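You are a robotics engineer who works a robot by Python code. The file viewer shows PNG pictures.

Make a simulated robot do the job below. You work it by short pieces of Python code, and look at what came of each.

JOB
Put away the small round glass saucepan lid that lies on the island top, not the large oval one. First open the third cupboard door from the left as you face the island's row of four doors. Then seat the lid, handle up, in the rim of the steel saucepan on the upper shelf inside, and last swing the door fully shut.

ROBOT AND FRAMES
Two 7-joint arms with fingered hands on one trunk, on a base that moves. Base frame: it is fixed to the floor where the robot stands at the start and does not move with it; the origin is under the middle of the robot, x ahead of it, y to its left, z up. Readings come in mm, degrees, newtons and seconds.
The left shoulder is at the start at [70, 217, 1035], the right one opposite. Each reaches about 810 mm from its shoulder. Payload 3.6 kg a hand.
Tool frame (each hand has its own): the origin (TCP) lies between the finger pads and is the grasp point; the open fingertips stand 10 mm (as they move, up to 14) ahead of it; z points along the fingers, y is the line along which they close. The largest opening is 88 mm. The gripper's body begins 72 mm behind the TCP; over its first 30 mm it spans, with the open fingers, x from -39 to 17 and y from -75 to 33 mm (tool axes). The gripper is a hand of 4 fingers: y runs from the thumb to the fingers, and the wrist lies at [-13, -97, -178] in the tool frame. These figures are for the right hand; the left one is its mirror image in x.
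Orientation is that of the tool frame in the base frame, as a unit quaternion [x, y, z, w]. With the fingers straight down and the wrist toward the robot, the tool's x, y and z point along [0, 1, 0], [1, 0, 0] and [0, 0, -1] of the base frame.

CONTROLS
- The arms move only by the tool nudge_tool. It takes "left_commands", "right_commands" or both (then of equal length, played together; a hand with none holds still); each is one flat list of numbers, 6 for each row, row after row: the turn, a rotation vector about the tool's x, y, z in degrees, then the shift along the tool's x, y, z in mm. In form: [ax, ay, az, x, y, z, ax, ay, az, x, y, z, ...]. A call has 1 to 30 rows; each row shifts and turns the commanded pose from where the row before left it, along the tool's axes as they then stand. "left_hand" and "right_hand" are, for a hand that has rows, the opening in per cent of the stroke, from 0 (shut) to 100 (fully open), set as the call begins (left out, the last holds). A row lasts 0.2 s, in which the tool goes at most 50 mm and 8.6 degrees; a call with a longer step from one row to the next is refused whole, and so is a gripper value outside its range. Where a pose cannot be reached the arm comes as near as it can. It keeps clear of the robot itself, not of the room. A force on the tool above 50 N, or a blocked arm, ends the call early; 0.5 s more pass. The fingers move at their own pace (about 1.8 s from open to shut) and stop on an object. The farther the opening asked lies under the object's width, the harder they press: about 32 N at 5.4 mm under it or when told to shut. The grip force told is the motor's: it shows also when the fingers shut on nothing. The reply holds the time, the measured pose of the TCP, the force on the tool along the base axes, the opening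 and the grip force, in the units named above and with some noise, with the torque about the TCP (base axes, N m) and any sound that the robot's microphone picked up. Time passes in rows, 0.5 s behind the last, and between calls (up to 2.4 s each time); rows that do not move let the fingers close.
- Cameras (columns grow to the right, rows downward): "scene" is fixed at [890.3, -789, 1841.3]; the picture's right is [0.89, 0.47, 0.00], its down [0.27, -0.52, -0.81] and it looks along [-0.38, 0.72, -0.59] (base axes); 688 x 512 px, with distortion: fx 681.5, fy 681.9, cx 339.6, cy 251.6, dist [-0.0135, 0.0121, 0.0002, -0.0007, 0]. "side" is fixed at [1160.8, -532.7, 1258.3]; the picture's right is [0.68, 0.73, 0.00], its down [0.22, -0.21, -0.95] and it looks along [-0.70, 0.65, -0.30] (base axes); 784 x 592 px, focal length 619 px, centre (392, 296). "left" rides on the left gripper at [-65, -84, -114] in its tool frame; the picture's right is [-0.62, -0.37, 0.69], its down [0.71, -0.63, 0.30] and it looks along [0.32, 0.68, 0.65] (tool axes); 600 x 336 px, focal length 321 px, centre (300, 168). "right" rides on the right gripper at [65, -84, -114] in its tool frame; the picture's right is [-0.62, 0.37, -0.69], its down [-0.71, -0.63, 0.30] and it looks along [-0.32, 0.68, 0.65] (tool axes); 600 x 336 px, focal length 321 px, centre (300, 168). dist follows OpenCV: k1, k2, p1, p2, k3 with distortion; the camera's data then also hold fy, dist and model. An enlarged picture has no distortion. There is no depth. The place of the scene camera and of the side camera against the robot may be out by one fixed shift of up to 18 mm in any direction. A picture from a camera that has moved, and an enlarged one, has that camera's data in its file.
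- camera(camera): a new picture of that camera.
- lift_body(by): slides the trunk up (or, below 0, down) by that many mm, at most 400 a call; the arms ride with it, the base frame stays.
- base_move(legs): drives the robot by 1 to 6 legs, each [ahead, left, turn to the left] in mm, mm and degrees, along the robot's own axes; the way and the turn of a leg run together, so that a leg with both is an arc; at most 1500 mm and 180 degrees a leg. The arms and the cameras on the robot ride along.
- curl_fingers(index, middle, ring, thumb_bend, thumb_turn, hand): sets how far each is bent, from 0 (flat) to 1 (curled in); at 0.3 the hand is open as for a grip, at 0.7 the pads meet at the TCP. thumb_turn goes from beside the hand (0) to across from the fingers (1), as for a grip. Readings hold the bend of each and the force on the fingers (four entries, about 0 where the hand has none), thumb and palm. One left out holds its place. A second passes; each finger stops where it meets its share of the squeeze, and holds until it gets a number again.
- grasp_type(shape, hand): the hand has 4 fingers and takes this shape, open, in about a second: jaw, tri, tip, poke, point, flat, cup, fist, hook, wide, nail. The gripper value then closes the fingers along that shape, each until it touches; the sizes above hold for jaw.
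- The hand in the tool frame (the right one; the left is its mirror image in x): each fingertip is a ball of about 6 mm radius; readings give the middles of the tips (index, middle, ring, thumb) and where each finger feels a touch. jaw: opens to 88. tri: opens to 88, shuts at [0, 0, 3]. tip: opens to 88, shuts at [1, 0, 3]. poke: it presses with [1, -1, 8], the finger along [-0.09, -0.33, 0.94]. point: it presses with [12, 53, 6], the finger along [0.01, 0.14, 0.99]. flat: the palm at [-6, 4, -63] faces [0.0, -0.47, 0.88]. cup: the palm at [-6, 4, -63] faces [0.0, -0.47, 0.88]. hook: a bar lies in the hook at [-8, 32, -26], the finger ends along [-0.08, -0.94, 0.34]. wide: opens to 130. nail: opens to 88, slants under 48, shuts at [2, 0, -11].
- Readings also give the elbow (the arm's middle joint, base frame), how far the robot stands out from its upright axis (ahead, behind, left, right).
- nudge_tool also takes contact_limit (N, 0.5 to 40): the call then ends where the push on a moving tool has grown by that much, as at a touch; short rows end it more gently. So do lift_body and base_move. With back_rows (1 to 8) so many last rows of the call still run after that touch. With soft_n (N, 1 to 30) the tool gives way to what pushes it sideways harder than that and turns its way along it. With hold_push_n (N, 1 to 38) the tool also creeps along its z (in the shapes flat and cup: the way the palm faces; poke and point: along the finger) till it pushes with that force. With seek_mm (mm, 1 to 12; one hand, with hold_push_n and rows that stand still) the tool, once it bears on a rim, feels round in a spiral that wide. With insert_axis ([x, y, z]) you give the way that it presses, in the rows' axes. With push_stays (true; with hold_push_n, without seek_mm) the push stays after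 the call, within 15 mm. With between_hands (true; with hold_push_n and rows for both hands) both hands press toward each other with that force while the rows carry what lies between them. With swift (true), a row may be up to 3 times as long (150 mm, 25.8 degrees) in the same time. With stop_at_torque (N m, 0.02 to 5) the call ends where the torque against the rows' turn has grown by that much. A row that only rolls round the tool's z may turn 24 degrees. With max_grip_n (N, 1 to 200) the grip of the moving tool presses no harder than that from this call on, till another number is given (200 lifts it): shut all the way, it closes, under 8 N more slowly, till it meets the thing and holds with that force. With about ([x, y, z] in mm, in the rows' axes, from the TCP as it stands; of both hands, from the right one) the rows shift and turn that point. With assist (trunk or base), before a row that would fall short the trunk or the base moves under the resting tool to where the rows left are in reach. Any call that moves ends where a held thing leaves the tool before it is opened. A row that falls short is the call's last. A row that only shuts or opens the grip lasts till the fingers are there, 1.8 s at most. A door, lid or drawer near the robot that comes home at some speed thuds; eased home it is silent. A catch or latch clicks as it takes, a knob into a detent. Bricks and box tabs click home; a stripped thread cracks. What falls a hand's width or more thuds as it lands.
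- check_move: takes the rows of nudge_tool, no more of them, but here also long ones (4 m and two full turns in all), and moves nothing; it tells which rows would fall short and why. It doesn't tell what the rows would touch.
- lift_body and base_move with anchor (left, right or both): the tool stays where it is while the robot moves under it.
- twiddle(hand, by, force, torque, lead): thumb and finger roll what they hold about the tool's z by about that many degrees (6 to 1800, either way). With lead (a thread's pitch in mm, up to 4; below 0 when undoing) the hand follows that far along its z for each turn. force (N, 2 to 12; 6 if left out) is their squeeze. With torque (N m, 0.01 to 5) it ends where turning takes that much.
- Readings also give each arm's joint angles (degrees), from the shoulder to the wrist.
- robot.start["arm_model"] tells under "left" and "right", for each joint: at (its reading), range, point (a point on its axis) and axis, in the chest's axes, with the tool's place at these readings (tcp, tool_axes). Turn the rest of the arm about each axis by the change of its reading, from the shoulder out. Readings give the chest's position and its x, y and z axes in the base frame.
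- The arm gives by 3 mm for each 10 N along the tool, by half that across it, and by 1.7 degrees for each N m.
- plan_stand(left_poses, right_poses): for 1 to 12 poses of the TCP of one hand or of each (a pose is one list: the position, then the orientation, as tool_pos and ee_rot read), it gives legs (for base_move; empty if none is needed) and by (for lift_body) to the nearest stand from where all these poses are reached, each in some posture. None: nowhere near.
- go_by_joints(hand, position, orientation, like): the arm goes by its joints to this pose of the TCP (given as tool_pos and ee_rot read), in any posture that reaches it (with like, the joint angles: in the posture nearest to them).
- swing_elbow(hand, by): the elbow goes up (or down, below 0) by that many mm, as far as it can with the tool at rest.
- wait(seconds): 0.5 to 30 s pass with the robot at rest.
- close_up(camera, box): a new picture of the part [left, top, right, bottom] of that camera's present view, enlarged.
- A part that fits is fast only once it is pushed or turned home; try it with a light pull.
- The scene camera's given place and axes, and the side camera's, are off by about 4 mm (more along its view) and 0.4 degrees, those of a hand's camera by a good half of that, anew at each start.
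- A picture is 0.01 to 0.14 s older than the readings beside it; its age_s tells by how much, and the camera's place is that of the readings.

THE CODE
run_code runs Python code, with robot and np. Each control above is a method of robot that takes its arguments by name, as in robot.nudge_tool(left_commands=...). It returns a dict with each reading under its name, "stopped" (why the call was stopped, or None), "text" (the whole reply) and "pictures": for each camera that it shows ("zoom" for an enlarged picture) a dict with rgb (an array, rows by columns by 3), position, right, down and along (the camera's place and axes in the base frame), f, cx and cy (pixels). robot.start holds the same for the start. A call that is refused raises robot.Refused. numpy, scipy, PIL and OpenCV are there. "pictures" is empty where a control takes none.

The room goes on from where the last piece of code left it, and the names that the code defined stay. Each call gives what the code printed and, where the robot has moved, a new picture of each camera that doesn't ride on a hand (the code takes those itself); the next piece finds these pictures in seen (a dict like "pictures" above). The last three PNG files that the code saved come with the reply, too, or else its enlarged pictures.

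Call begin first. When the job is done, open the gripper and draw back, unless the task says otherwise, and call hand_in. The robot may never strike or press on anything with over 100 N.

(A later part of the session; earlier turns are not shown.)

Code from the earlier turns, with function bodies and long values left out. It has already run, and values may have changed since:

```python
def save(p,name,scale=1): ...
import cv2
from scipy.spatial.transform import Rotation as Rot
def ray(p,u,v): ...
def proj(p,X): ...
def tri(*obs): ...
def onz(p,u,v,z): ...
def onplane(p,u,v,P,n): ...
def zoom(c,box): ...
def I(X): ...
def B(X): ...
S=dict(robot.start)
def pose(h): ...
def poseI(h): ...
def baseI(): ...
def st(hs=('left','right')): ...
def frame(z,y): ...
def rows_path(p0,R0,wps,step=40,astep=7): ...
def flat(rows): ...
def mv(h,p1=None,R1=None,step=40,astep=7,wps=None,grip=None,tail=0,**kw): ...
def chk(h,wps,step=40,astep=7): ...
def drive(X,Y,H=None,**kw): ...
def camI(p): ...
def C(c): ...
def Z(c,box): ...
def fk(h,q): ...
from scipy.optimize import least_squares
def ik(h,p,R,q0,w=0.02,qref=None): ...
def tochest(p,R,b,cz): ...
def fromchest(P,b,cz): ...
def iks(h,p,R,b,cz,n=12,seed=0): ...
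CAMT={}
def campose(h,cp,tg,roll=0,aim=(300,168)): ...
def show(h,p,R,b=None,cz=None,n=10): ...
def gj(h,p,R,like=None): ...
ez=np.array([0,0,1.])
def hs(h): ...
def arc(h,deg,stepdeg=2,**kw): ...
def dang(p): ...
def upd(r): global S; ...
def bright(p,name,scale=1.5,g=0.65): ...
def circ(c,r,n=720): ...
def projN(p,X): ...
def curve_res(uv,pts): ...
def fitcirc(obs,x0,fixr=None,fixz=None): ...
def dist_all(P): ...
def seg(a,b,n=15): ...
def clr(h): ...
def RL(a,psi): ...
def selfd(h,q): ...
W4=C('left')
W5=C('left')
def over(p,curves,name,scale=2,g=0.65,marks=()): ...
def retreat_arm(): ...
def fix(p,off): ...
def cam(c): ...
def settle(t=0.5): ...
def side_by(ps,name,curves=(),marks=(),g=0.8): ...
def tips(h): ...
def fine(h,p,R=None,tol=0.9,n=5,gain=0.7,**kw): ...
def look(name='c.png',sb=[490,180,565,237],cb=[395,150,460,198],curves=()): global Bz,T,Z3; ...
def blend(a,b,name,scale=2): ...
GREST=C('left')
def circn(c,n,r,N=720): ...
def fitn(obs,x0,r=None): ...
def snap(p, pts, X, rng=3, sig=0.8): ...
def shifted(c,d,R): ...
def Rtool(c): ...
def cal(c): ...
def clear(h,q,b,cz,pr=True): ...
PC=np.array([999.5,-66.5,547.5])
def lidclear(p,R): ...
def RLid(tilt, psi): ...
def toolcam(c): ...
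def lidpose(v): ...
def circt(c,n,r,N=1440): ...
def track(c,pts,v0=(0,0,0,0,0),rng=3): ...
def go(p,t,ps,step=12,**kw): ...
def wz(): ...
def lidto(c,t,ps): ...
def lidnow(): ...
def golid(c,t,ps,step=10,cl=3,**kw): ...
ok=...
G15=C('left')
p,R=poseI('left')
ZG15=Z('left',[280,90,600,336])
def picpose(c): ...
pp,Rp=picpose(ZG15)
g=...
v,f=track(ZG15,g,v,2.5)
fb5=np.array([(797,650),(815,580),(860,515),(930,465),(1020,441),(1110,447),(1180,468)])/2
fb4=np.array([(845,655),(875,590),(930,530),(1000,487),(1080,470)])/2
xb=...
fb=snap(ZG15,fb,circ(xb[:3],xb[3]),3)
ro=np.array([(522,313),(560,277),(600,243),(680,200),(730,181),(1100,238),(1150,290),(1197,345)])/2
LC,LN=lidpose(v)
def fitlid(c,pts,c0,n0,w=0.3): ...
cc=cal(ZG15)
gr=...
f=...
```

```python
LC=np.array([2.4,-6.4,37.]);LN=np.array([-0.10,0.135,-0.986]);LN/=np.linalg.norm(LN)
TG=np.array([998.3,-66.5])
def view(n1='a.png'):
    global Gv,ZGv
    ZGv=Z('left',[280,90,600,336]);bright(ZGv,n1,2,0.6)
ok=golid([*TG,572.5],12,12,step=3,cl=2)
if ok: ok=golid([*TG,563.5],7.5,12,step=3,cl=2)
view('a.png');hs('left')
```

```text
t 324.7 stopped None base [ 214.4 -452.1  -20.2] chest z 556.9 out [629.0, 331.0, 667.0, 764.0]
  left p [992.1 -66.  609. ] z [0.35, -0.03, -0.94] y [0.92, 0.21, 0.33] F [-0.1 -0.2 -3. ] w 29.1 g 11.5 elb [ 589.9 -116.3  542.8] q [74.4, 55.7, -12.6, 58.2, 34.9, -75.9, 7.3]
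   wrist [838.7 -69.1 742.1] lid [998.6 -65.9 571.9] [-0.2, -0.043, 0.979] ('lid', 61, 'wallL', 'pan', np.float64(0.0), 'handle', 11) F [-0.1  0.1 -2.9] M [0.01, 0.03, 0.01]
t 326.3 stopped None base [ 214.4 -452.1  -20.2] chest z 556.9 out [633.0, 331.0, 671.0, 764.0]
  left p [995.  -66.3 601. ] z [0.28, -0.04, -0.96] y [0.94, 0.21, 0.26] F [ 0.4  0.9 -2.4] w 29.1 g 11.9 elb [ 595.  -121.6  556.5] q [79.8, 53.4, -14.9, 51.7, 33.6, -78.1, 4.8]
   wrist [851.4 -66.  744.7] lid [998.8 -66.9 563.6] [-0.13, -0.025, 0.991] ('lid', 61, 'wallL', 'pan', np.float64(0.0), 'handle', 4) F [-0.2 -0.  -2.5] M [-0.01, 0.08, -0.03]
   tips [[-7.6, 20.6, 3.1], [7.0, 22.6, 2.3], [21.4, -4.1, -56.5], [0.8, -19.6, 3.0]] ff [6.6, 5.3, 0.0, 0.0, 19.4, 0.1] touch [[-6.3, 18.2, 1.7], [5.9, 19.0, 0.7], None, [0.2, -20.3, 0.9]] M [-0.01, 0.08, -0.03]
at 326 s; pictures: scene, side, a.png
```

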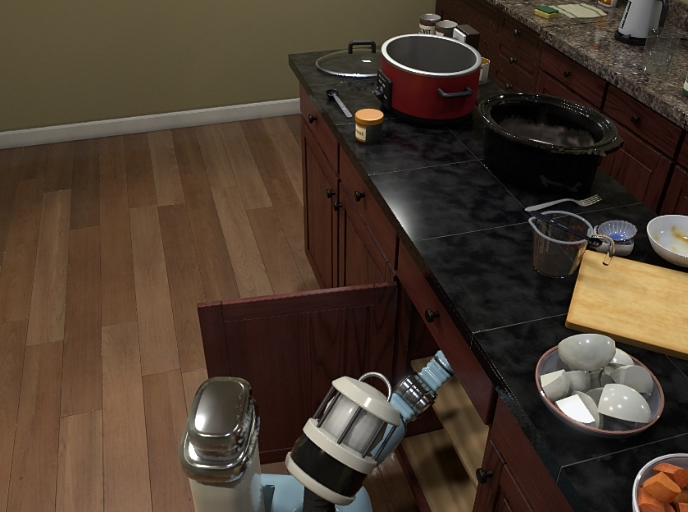

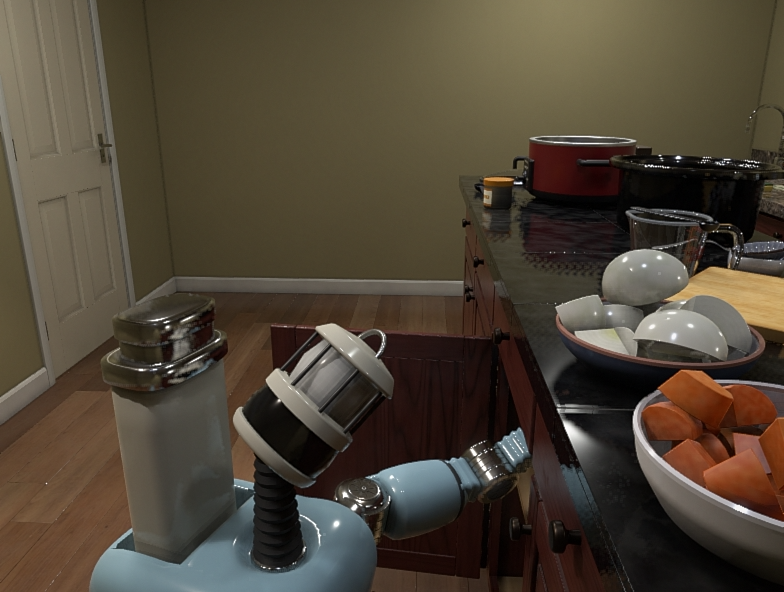

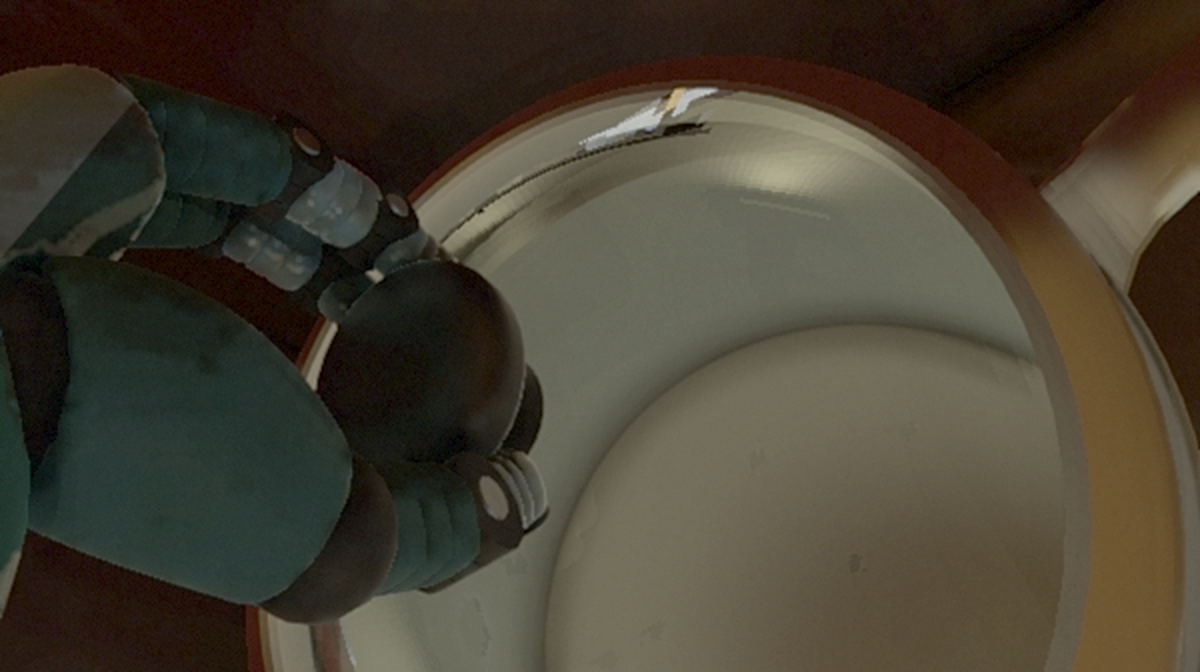

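```python
ok=golid([*TG,557.5],4,12,step=2,cl=2.5)
view('a.png')
if ok: ok=golid([*TG,552.0],1,12,step=2,cl=2.5)
view('b.png');hs('left')
```

```text
t 328.1 stopped None base [ 214.4 -452.1  -20.2] chest z 556.9 out [636.0, 331.0, 674.0, 764.0]
  left p [995.8 -65.4 597.4] z [0.22, -0.05, -0.97] y [0.95, 0.22, 0.2] F [ 0.4  0.1 -2.5] w 29.1 g 12.5 elb [ 600.4 -135.3  571.5] q [84.8, 51.3, -17.3, 45.4, 31.3, -79.5, 3.5]
   wrist [861.6 -65.3 749.9] lid [997.3 -66.4 559.8] [-0.067, -0.018, 0.998] ('lid', 61, 'wallL', 'pan', np.float64(0.0), 'handle', 1) F [-0.  -0.  -1.9] M [-0.06, 0.08, 0.0]
  !! stopped in row 4 (left hand) : the force on the tool changed by as much as was asked; the commanded pose now lies on the row's line, as far along as the tool got
STOP stopped in row 4 (left hand): the force on the tool changed by as much as was asked; the commanded pose now lies on the row's line, as far along as the tool got
t 330.0 stopped None base [ 214.4 -452.1  -20.2] chest z 556.9 out [638.0, 331.0, 676.0, 764.0]
  left p [997.4 -67.1 592.9] z [0.19, -0.06, -0.98] y [0.96, 0.22, 0.17] F [-0.1 -0.6 -2.4] w 29.1 g 12.6 elb [ 602.  -140.8  579.3] q [87.9, 49.9, -18.2, 40.8, 30.6, -79.8, 1.9]
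   wrist [868.1 -64.4 749.5] lid [997.7 -68.5 555.3] [-0.035, -0.005, 0.999] ('lid', 63, 'wallL', 'pan', np.float64(0.0), 'handle', -3) F [-0.6 -0.3 -1.8] M [-0.01, 0.12, 0.05]
   tips [[-7.6, 20.6, 3.1], [7.0, 22.6, 2.3], [21.4, -4.1, -56.5], [0.8, -19.6, 3.0]] ff [6.7, 5.5, 0.0, 0.0, 20.1, 0.1] touch [[-6.1, 18.3, 2.1], [6.0, 19.3, 0.4], None, [0.2, -20.3, 2.0]] M [-0.01, 0.12, 0.05]
at 330 s; pictures: scene, side, a.png, b.png
```

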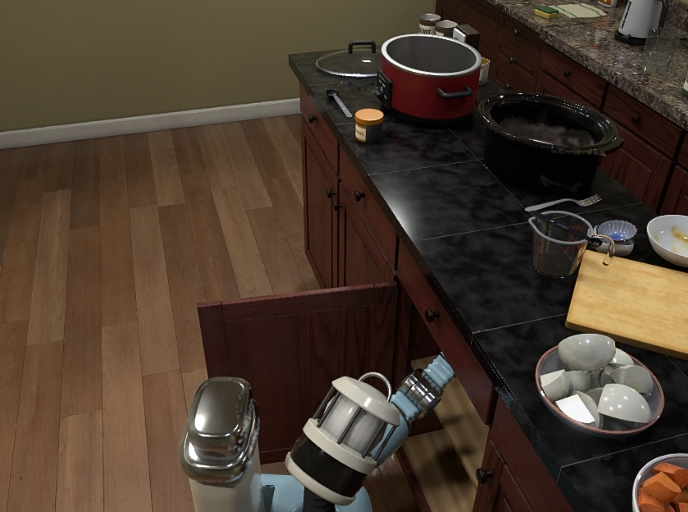

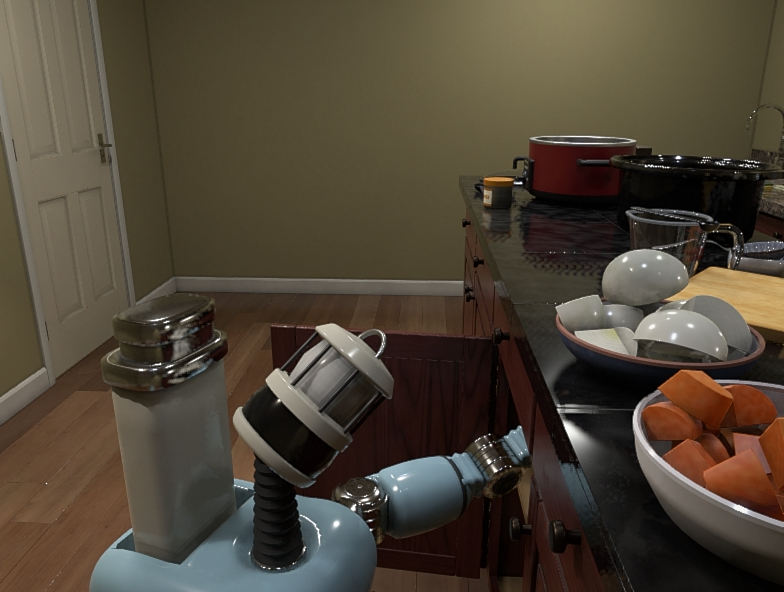

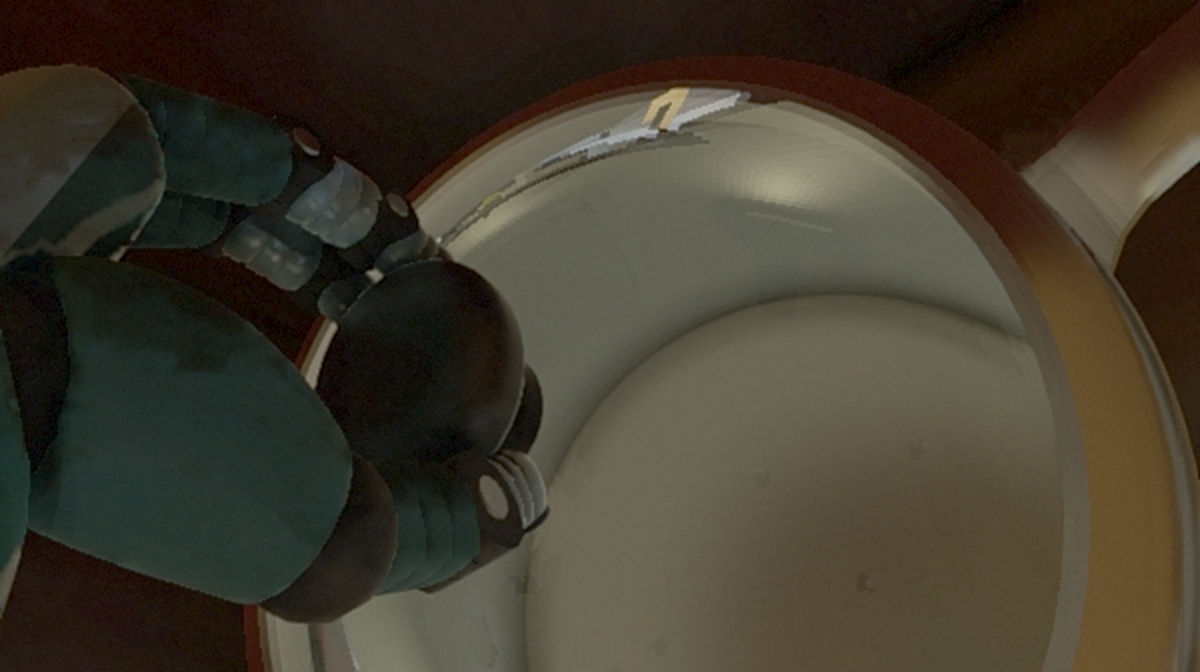

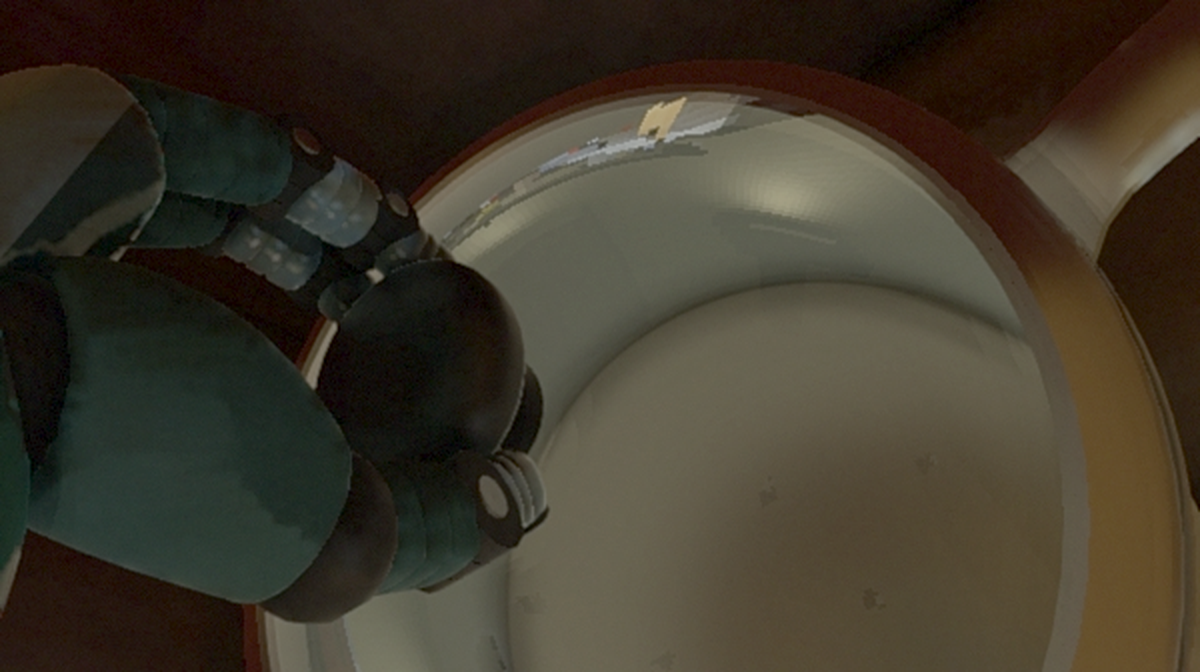

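```python
def rep():
    settle();c,n=lidnow();print('   wrist',wz(),'lid',c,n.round(3).tolist(),'F',I(S['left_mean force']),'M',I(S['left_moment']).round(2).tolist())
for i in range(4):
    p,R=poseI('left')
    r=mv('left',p+[0.2,0.4,-1.5],R,step=1);rep()
    if I(S['left_mean force'])[2]>0.3: break
view('a.png');hs('left')
```

```text
wrist [867.9 -63.4 749.4] lid [997.8 -68.2 555.3] [-0.037, -0.003, 0.999] F [-0.  -1.5 -0.4] M [-0.07, 0.2, 0.02]
   wrist [868.2 -64.2 749.3] lid [997.3 -68.5 554.8] [-0.033, -0.006, 0.999] F [ 1.6 -0.9  1.8] M [-0.02, 0.22, -0.02]
   tips [[-7.6, 20.6, 3.1], [7.0, 22.6, 2.3], [21.4, -4.1, -56.5], [-0.4, -19.7, 3.6]] ff [7.5, 6.1, 0.0, 0.1, 22.5, 0.0] touch [[-6.6, 18.8, 2.2], [6.2, 18.2, 0.9], None, [0.8, -20.0, 3.6]] M [-0.02, 0.22, -0.02]
at 332 s; pictures: scene, side, a.png
```

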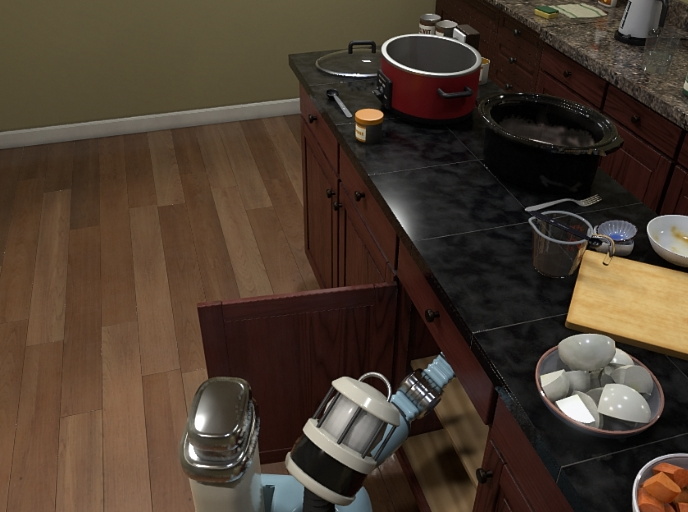

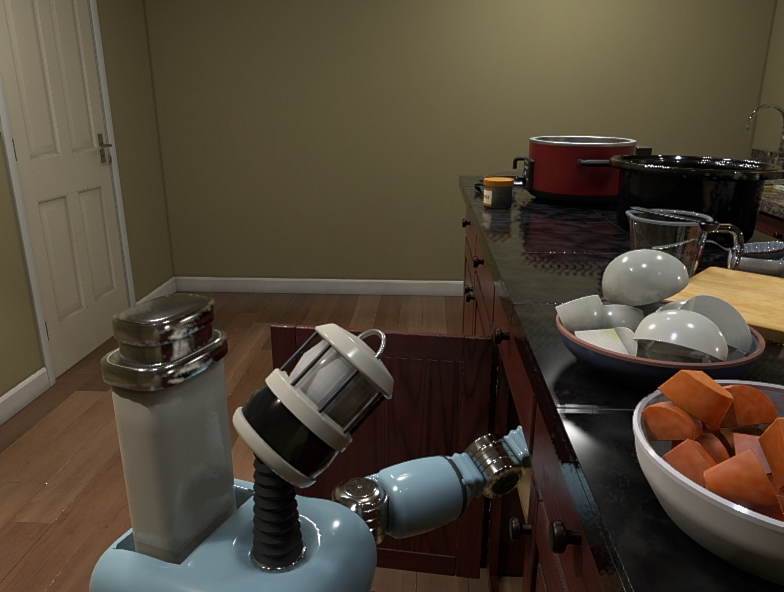

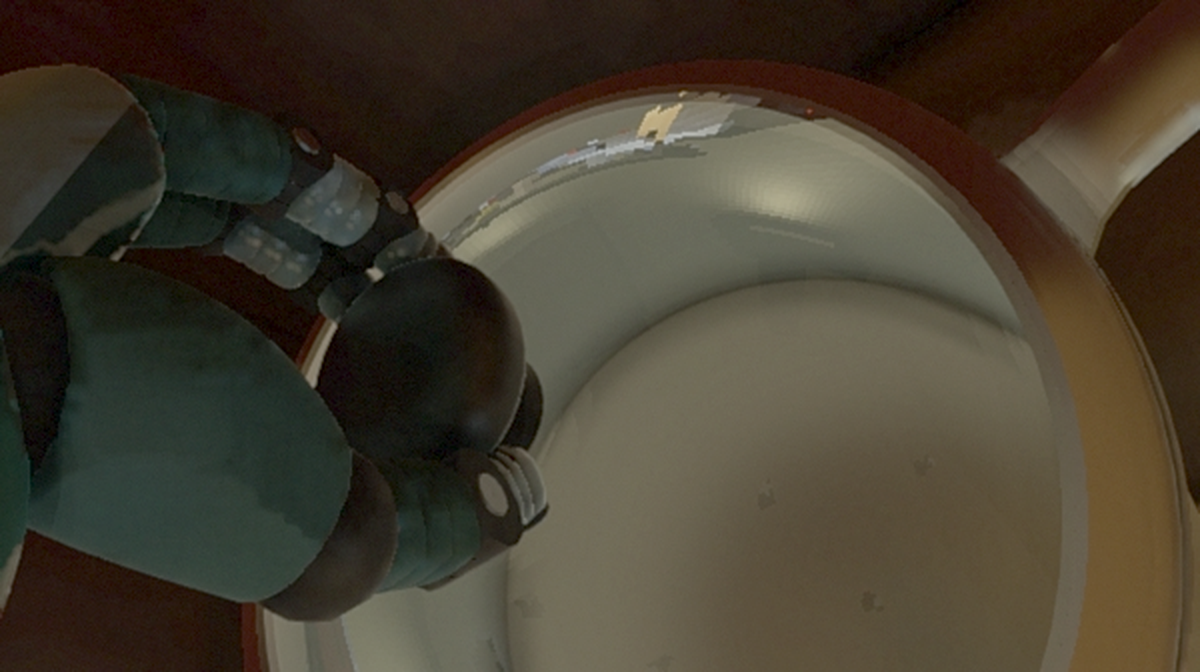

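```python
cc=cal(ZGv);pp,Rp=picpose(ZGv);print(pp-poseI('left')[0])
g2=np.array([(410,197),(500,126),(600,80),(720,59),(850,74),(960,128),(1050,208),(1112,305),(1152,420),(1174,540),(1172,650),(242,625),(243,668),(297,355)])/2
for w in(0.1,0.5,3):
    c1,n1,f=fitlid(cc,g2,pp+Rp@LC,Rp@LN,w);print(w,c1,n1.round(3).tolist(),np.abs(f).max())
fb=np.array([(510,650),(510,570),(530,480),(570,405),(640,335),(730,290),(830,279),(930,292),(1000,322)])/2
fb=snap(ZGv,fb,circ([999,-64,450.2],86),3)
print('floor now',fitcirc([(cc,fb)],xb,fixr=xb[3],fixz=xb[2]),fitcirc([(cc,fb)],xb,fixr=xb[3])[0])
over(cc,[circ([997,-66,547.5],90.2),circn(c1,n1,90.3)],'a.png')
zz=Z('left',[510,170,600,336]);bright(zz,'b.png',2,0.6)
```

```text
[-2.5  2.6 -0.3]
0.1 [993.7 -64.9 555.4] [-0.023, 0.005, 1.0] 2.54519097874924
0.5 [993.9 -65.  555.1] [-0.024, 0.002, 1.0] 2.6220854282313857
3 [994.4 -65.2 554.4] [-0.031, -0.006, 0.999] 2.804470845784033
floor now (array([996.7, -64.9, 450.2,  86. ]), array([-0.1, -0.2, -0.3,  0.1,  0.1,  0.4,  0.7, -2.6,  1.5])) [996.3 -65.  450.7  86. ]
at 332 s; pictures: a.png, b.png
```

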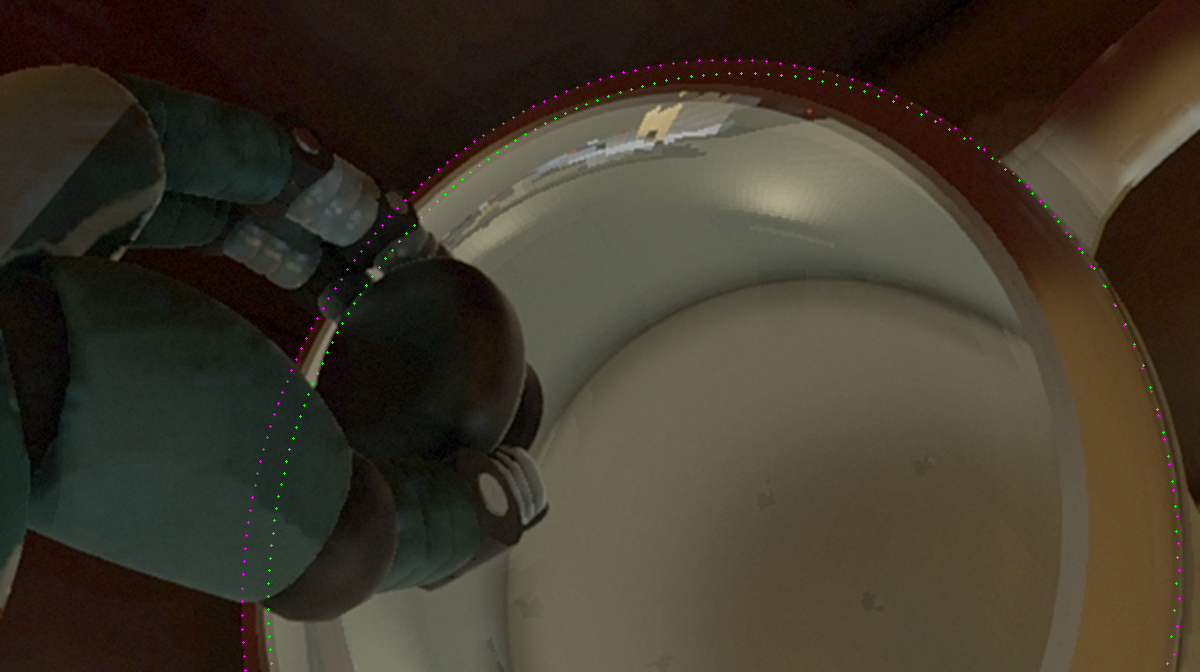

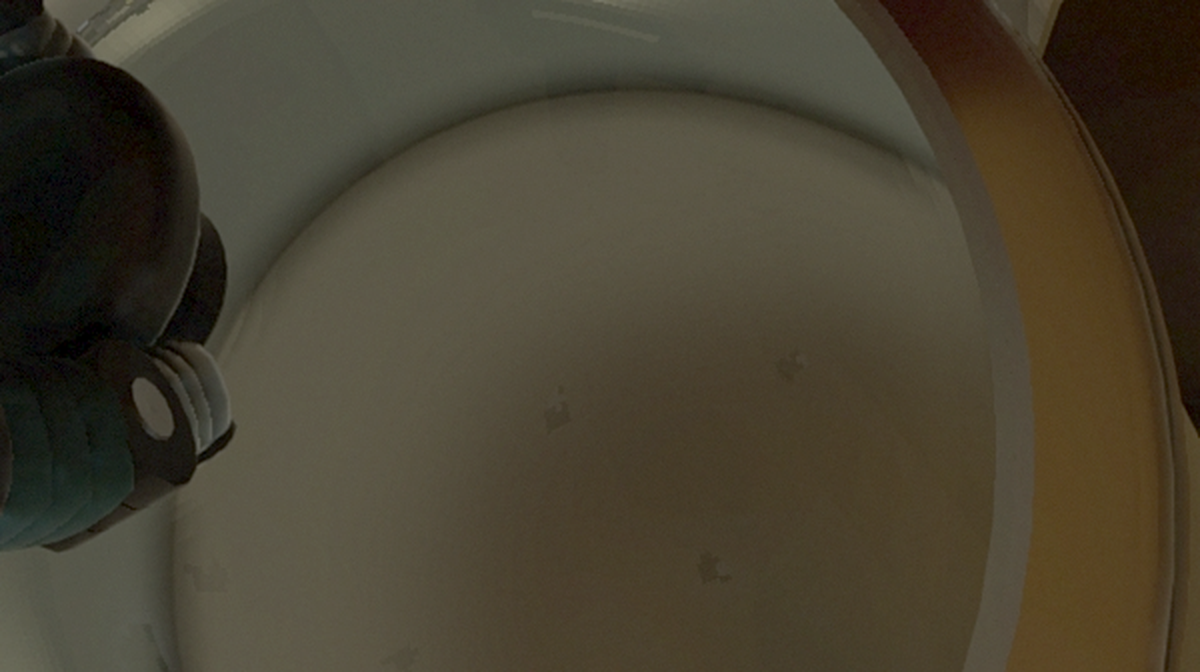

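```python
for i in range(2):
    p,R=poseI('left');c,n=lidnow();piv=c+[-88,-18,0]
    s=np.radians(12);Q=Rot.from_rotvec(np.radians(0.9)*np.array([-np.sin(s),np.cos(s),0])).as_matrix()
    r=mv('left',piv+Q@(p-piv)+[0,-0.6,0.6],Q@R,step=1,astep=0.5);rep()
    if I(S['left_mean force'])[2]>4 or wz()[2]>753: break
view('a.png');hs('left')
```

```text
wrist [870.  -62.6 750.9] lid [996.9 -67.3 554.9] [-0.021, -0.006, 1.0] F [-1.  -2.6  1.9] M [-0.0, 0.18, -0.01]
   wrist [873.1 -62.4 752.2] lid [997.3 -67.4 554.5] [-0.008, -0.001, 1.0] F [-0.8 -2.8  3.3] M [-0.02, 0.19, 0.0]
   tips [[-7.6, 20.6, 3.1], [7.0, 22.6, 2.3], [21.4, -4.1, -56.5], [-0.4, -19.7, 3.6]] ff [6.5, 4.7, 0.0, 0.1, 24.5, 0.0] touch [[-6.7, 18.4, 1.6], [6.1, 18.8, 0.8], None, [2.8, -20.0, 2.9]] M [-0.02, 0.19, 0.0]
at 334 s; pictures: scene, side, a.png
```

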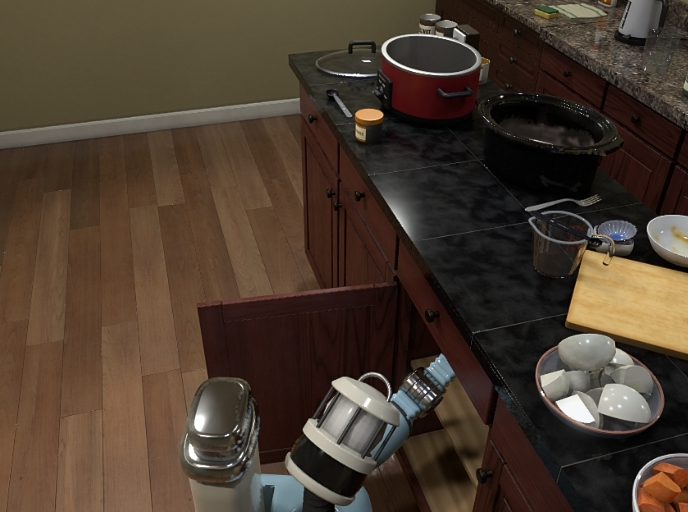

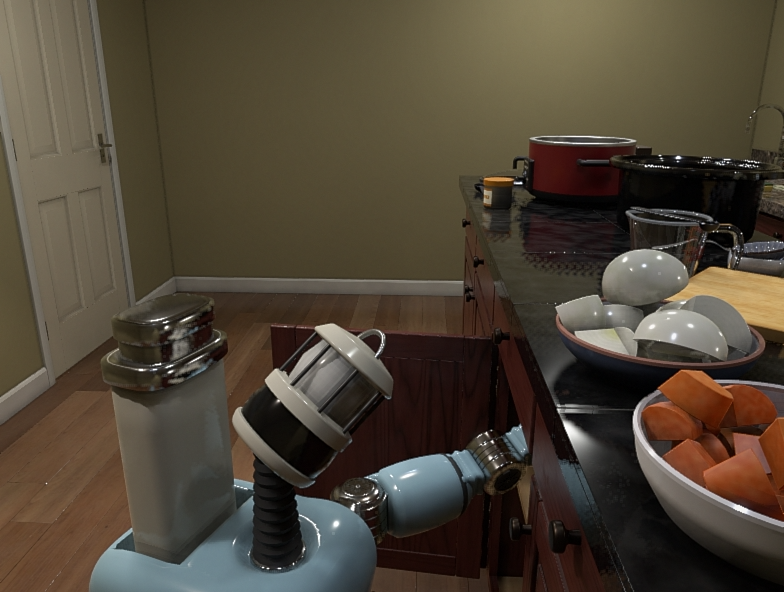

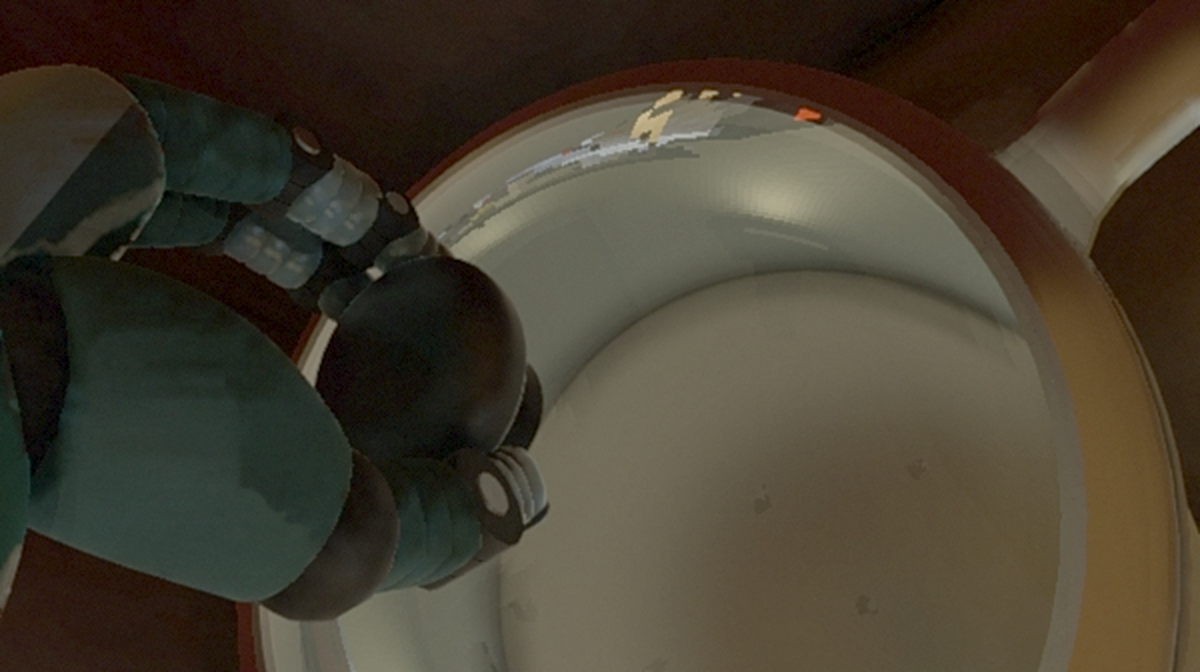

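```python
p,R=poseI('left');s=np.radians(12);axl=np.array([-np.sin(s),np.cos(s),0])
Q=Rot.from_rotvec(np.radians(-1.5)*axl).as_matrix()
mv('left',p+[0,-1.0,1.5],Q@R,step=1,astep=1);rep()
r=upd(robot.nudge_tool(left_commands=[0]*6,left_hand=66));rep();hs('left');print([l for l in r['text'].split('\n') if 'sound' in l or 'hear' in l])
view('a.png')
```

```text
wrist [870.6 -64.3 750. ] lid [998.7 -68.  554.7] [-0.027, -0.007, 1.0] F [-1.8  0.1 -0.2] M [-0.07, 0.15, 0.01]
   wrist [869.6 -63.5 745.7] lid [999.1 -67.3 551.3] [-0.034, -0.007, 0.999] F [-0.2 -0.1 -0.2] M [-0.03, 0.01, -0.01]
   tips [[-7.3, 34.9, 3.2], [7.0, 35.4, 4.1], [21.2, -5.7, -47.1], [-0.6, -36.3, 2.2]] ff [0.1, 0.0, 0.0, 0.0, 0.0, 0.0] touch None M [-0.03, 0.01, -0.01]
[]
at 338 s; pictures: scene, side, a.png
```

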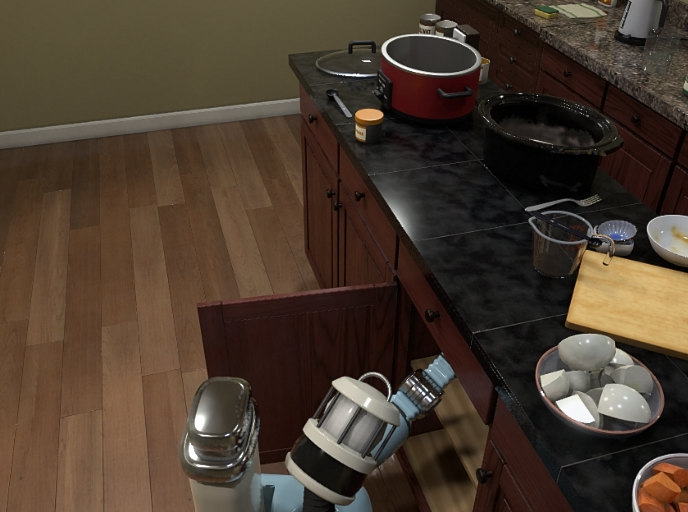

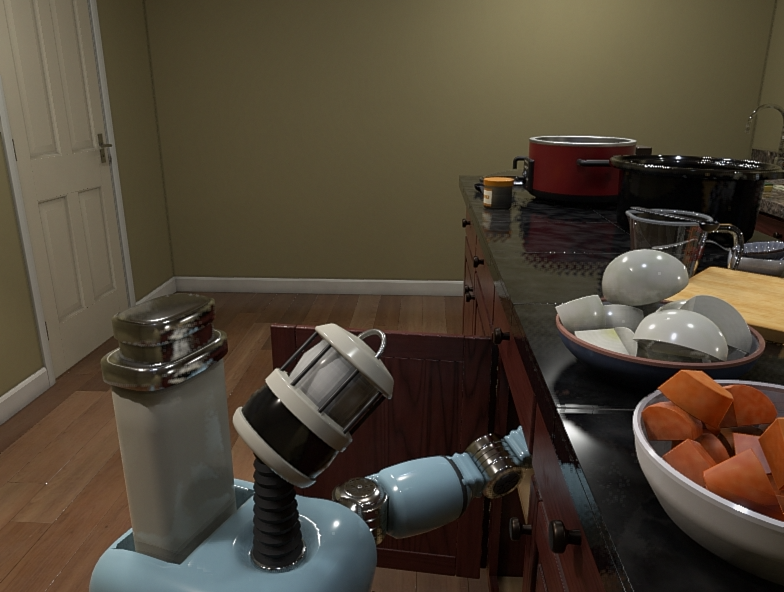

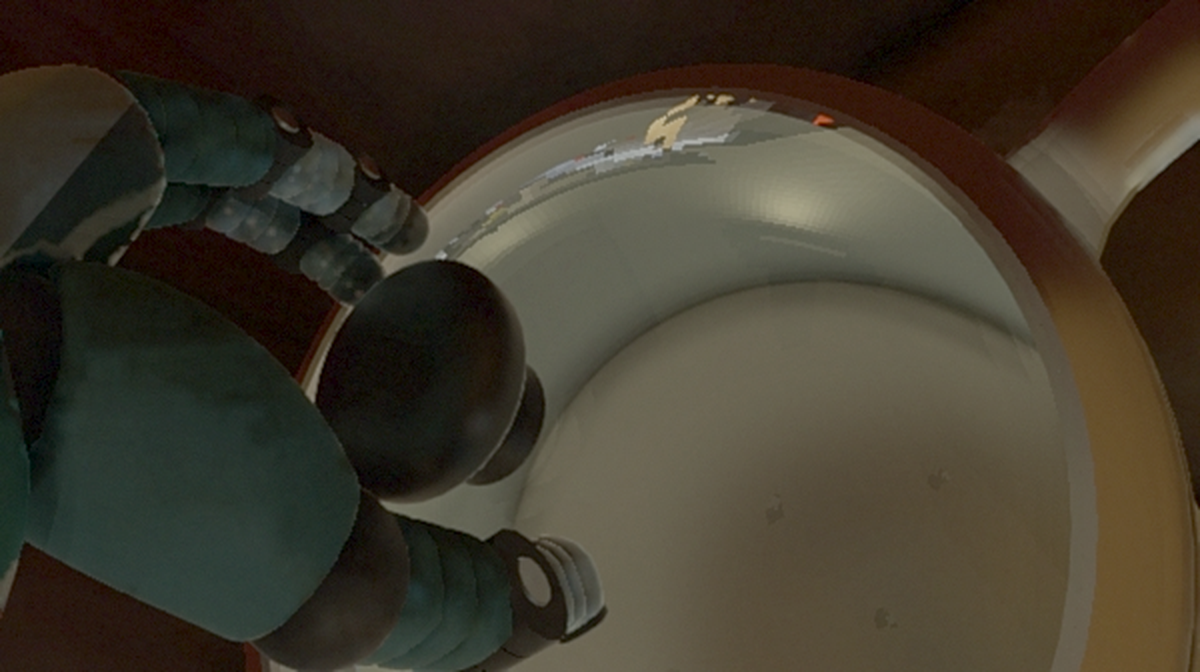

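```python
ZREL=ZGv
p,R=poseI('left');th=tips('left')[3]
def swing(deg,up,back=0):
    Q=Rot.from_rotvec(np.radians(-deg)*axl).as_matrix();pp=th+Q@(p-th)+[0,0,up]-back*np.array([np.cos(s),np.sin(s),0]);RR=Q@R
    print('plan wrist',pp+RR@[13,-97,-178]);return pp,RR
r=mv('left',wps=[swing(8,6),swing(16,14),swing(24,22)],step=6,astep=2,contact_limit=3);st(['left']);print(wz());hs('left');clr('left')
if not r['stopped']:
    r=mv('left',[940,-81,632],RL(50,15),step=12,astep=2,contact_limit=3);st(['left']);print(wz());clr('left')
    H1=C('left');bright(H1,'a.png',2)
if not r['stopped']:
    r=mv('left',[865,-110,610],RL(40,15),step=15,astep=2,contact_limit=3);st(['left']);print(wz());clr('left')
    H2=C('left');bright(H2,'b.png',2)
```

```text
plan wrist [848.  -68.1 737.5]
plan wrist [828.5 -72.2 728.3]
plan wrist [811.6 -75.8 716.6]
t 341.1 stopped None base [ 214.4 -452.1  -20.2] chest z 556.9 out [635.0, 331.0, 661.0, 764.0]
  left p [992.8 -68.9 625.9] z [0.56, 0.01, -0.83] y [0.81, 0.19, 0.55] F [0.9 0.9 0. ] w 56.8 g 0.2 elb [564.1 -89.7 507. ] q [57.9, 60.3, -3.8, 72.4, 36.9, -63.8, 12.7]
[812.1 -76.3 718.4]
   tips [[-7.3, 34.9, 3.2], [7.0, 35.4, 4.1], [21.2, -5.7, -47.1], [-0.6, -36.3, 2.2]] ff [0.0, 0.0, 0.0, 0.0, 0.1, 0.1] touch None M [0.04, 0.01, 0.01]
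   clear left [(50, 'wrist', 'ceil'), (55, 'fore', 'ceil'), (68, 'upper', 'shelf'), (71, 'hand', 'ceil')]
t 343.8 stopped None base [ 214.4 -452.1  -20.2] chest z 557.6 out [588.0, 331.0, 629.0, 764.0]
  left p [940.  -81.4 633.3] z [0.62, 0.17, -0.76] y [0.74, 0.2, 0.65] F [ 0.5 -0.1  0.1] w 56.8 g 0.1 elb [520.2 -56.8 488.5] q [33.2, 67.1, 9.9, 95.2, 28.7, -66.1, 27.8]
[ 754.2 -119.1  706.2]
   clear left [(57, 'fore', 'rail'), (63, 'wrist', 'ceil'), (73, 'upper', 'door'), (78, 'hand', 'ceil')]
t 347.6 stopped None base [ 214.4 -452.1  -20.2] chest z 557.3 out [523.0, 331.0, 572.0, 764.0]
  left p [ 862.4 -109.9  608.4] z [0.74, 0.2, -0.64] y [0.62, 0.17, 0.77] F [-0.1 -0.6 -0.1] w 56.8 g 0.0 elb [474.1 -74.3 400.3] q [7.0, 50.6, 35.8, 121.8, 17.0, -67.1, 27.1]
[ 667.2 -149.2  648.7]
   clear left [(51, 'wrist', 'rail'), (56, 'fore', 'rail'), (77, 'hand', 'rail'), (95, 'upper', 'door')]
at 348 s; pictures: scene, side, a.png, b.png
```

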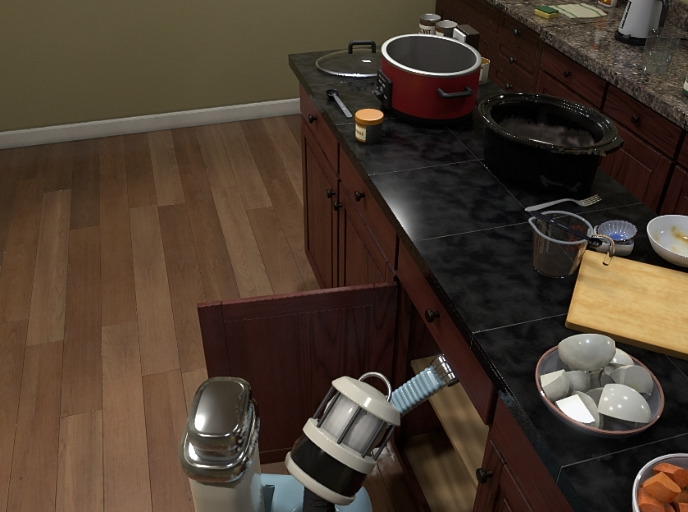

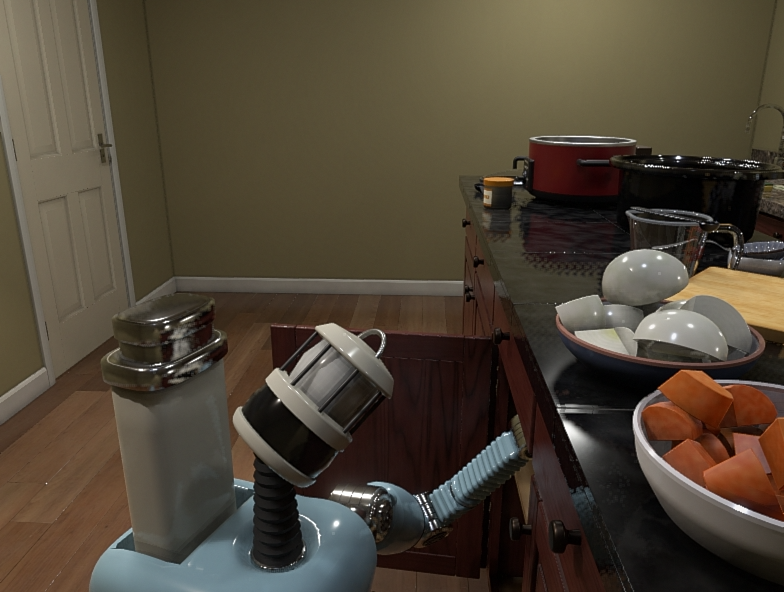

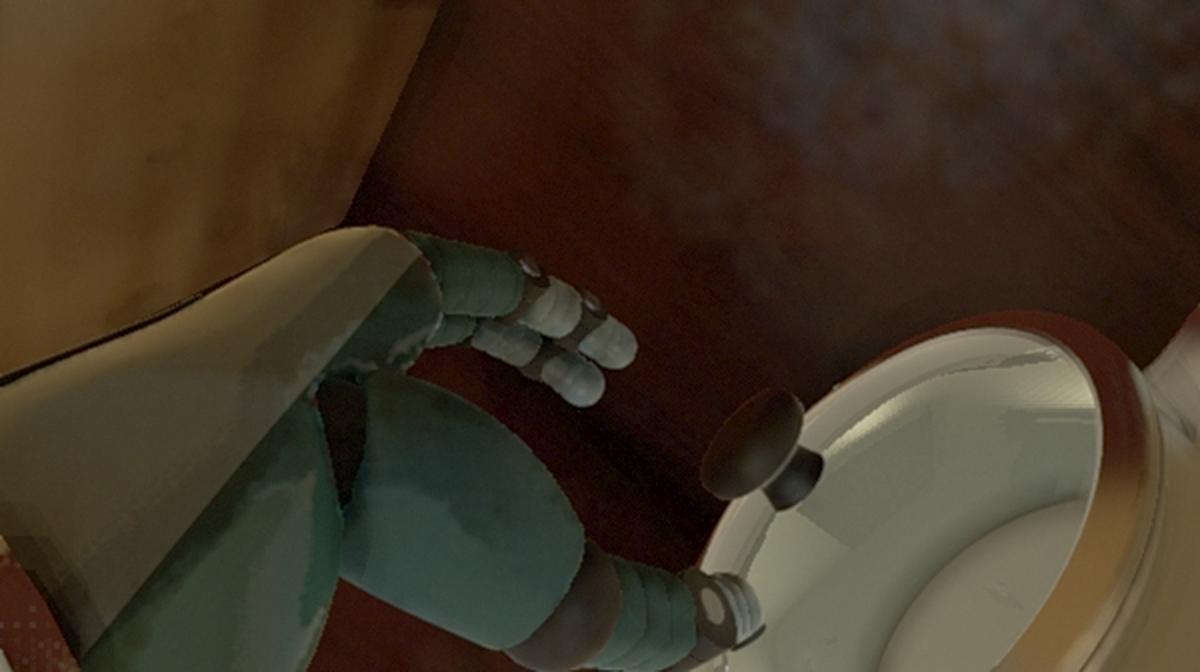

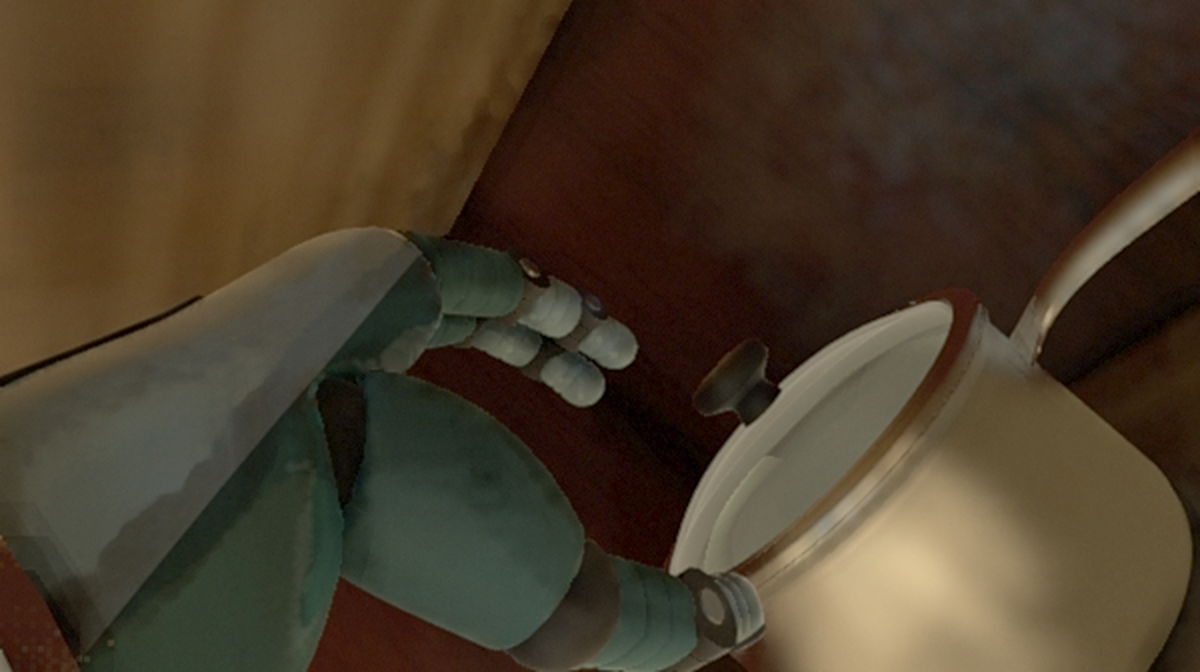

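```python
drive(90,-450,None,contact_limit=5);st(['left']);clr('left')
p,R=poseI('left')
r=mv('left',[p[0]+20,p[1],543],RL(40,15),step=15,contact_limit=3);settle();st(['left']);clr('left')
H3=C('left');u=proj(cal(H3),PC);print(u,H3['position'])
ZH=Z('left',[int(u[0]-105),int(u[1]-105),min(600,int(u[0]+105)),min(336,int(u[1]+105))])
def upright(c,tg,name,f=2600,W=1300,Hh=600,g=0.6,curves=()):
    a=np.array(tg,float)-c['position'];a/=np.linalg.norm(a);r=np.cross(a,ez);r/=np.linalg.norm(r);d=np.cross(a,r)
    Rn=np.column_stack([r,d,a]);Ro=np.column_stack([c['right'],c['down'],c['along']])
    Kn=np.array([[f,0,W/2],[0,f,Hh/2],[0,0,1]]);Ko=np.array([[c['f'],0,c['cx']-.5],[0,c['f'],c['cy']-.5],[0,0,1]])
    M=Ko@Ro.T@Rn@np.linalg.inv(Kn)
    im=cv2.warpPerspective(c['rgb'],M,(W,Hh),flags=cv2.INTER_CUBIC|cv2.WARP_INVERSE_MAP)
    q=dict(rgb=im,position=c['position'],right=r,down=d,along=a,f=f,cx=W/2,cy=Hh/2)
    over(q,curves,name,1,g);return q
U=upright(cal(ZH),PC,'a.png',f=2200)
bright(H3,'b.png',2)
```

```text
t 351.2 stopped None base [  93.8 -445.9  -20.3] chest z 558.4 out [523.0, 318.0, 572.0, 764.0]
  left p [ 739.3 -108.1  609.4] z [0.74, 0.2, -0.65] y [0.62, 0.17, 0.76] F [ 0.2 -1.1  0.5] w 56.8 g 0.0 elb [353.1 -76.2 395.5] q [7.0, 50.6, 35.8, 121.8, 17.0, -67.1, 27.1]
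   clear left [(55, 'hand', 'rail'), (72, 'wrist', 'rail'), (77, 'fore', 'rail'), (93, 'fing', 'rail')]
t 354.8 stopped None base [  93.9 -445.9  -20.3] chest z 558.4 out [542.0, 318.0, 579.0, 764.0]
  left p [ 758.5 -107.   541.9] z [0.74, 0.2, -0.65] y [0.62, 0.17, 0.76] F [ 0.4  0.4 -0.7] w 56.8 g 0.0 elb [332.  -91.2 362.6] q [1.7, 42.5, 33.8, 120.1, 9.8, -57.4, 27.7]
   clear left [(50, 'fing', 'shelf'), (82, 'cam', 'shelf'), (91, 'hand', 'shelf'), (122, 'wrist', 'rail')]
[377.  138.3] [ 639.2 -207.4  551.4]
at 355 s; pictures: scene, side, a.png, b.png
```

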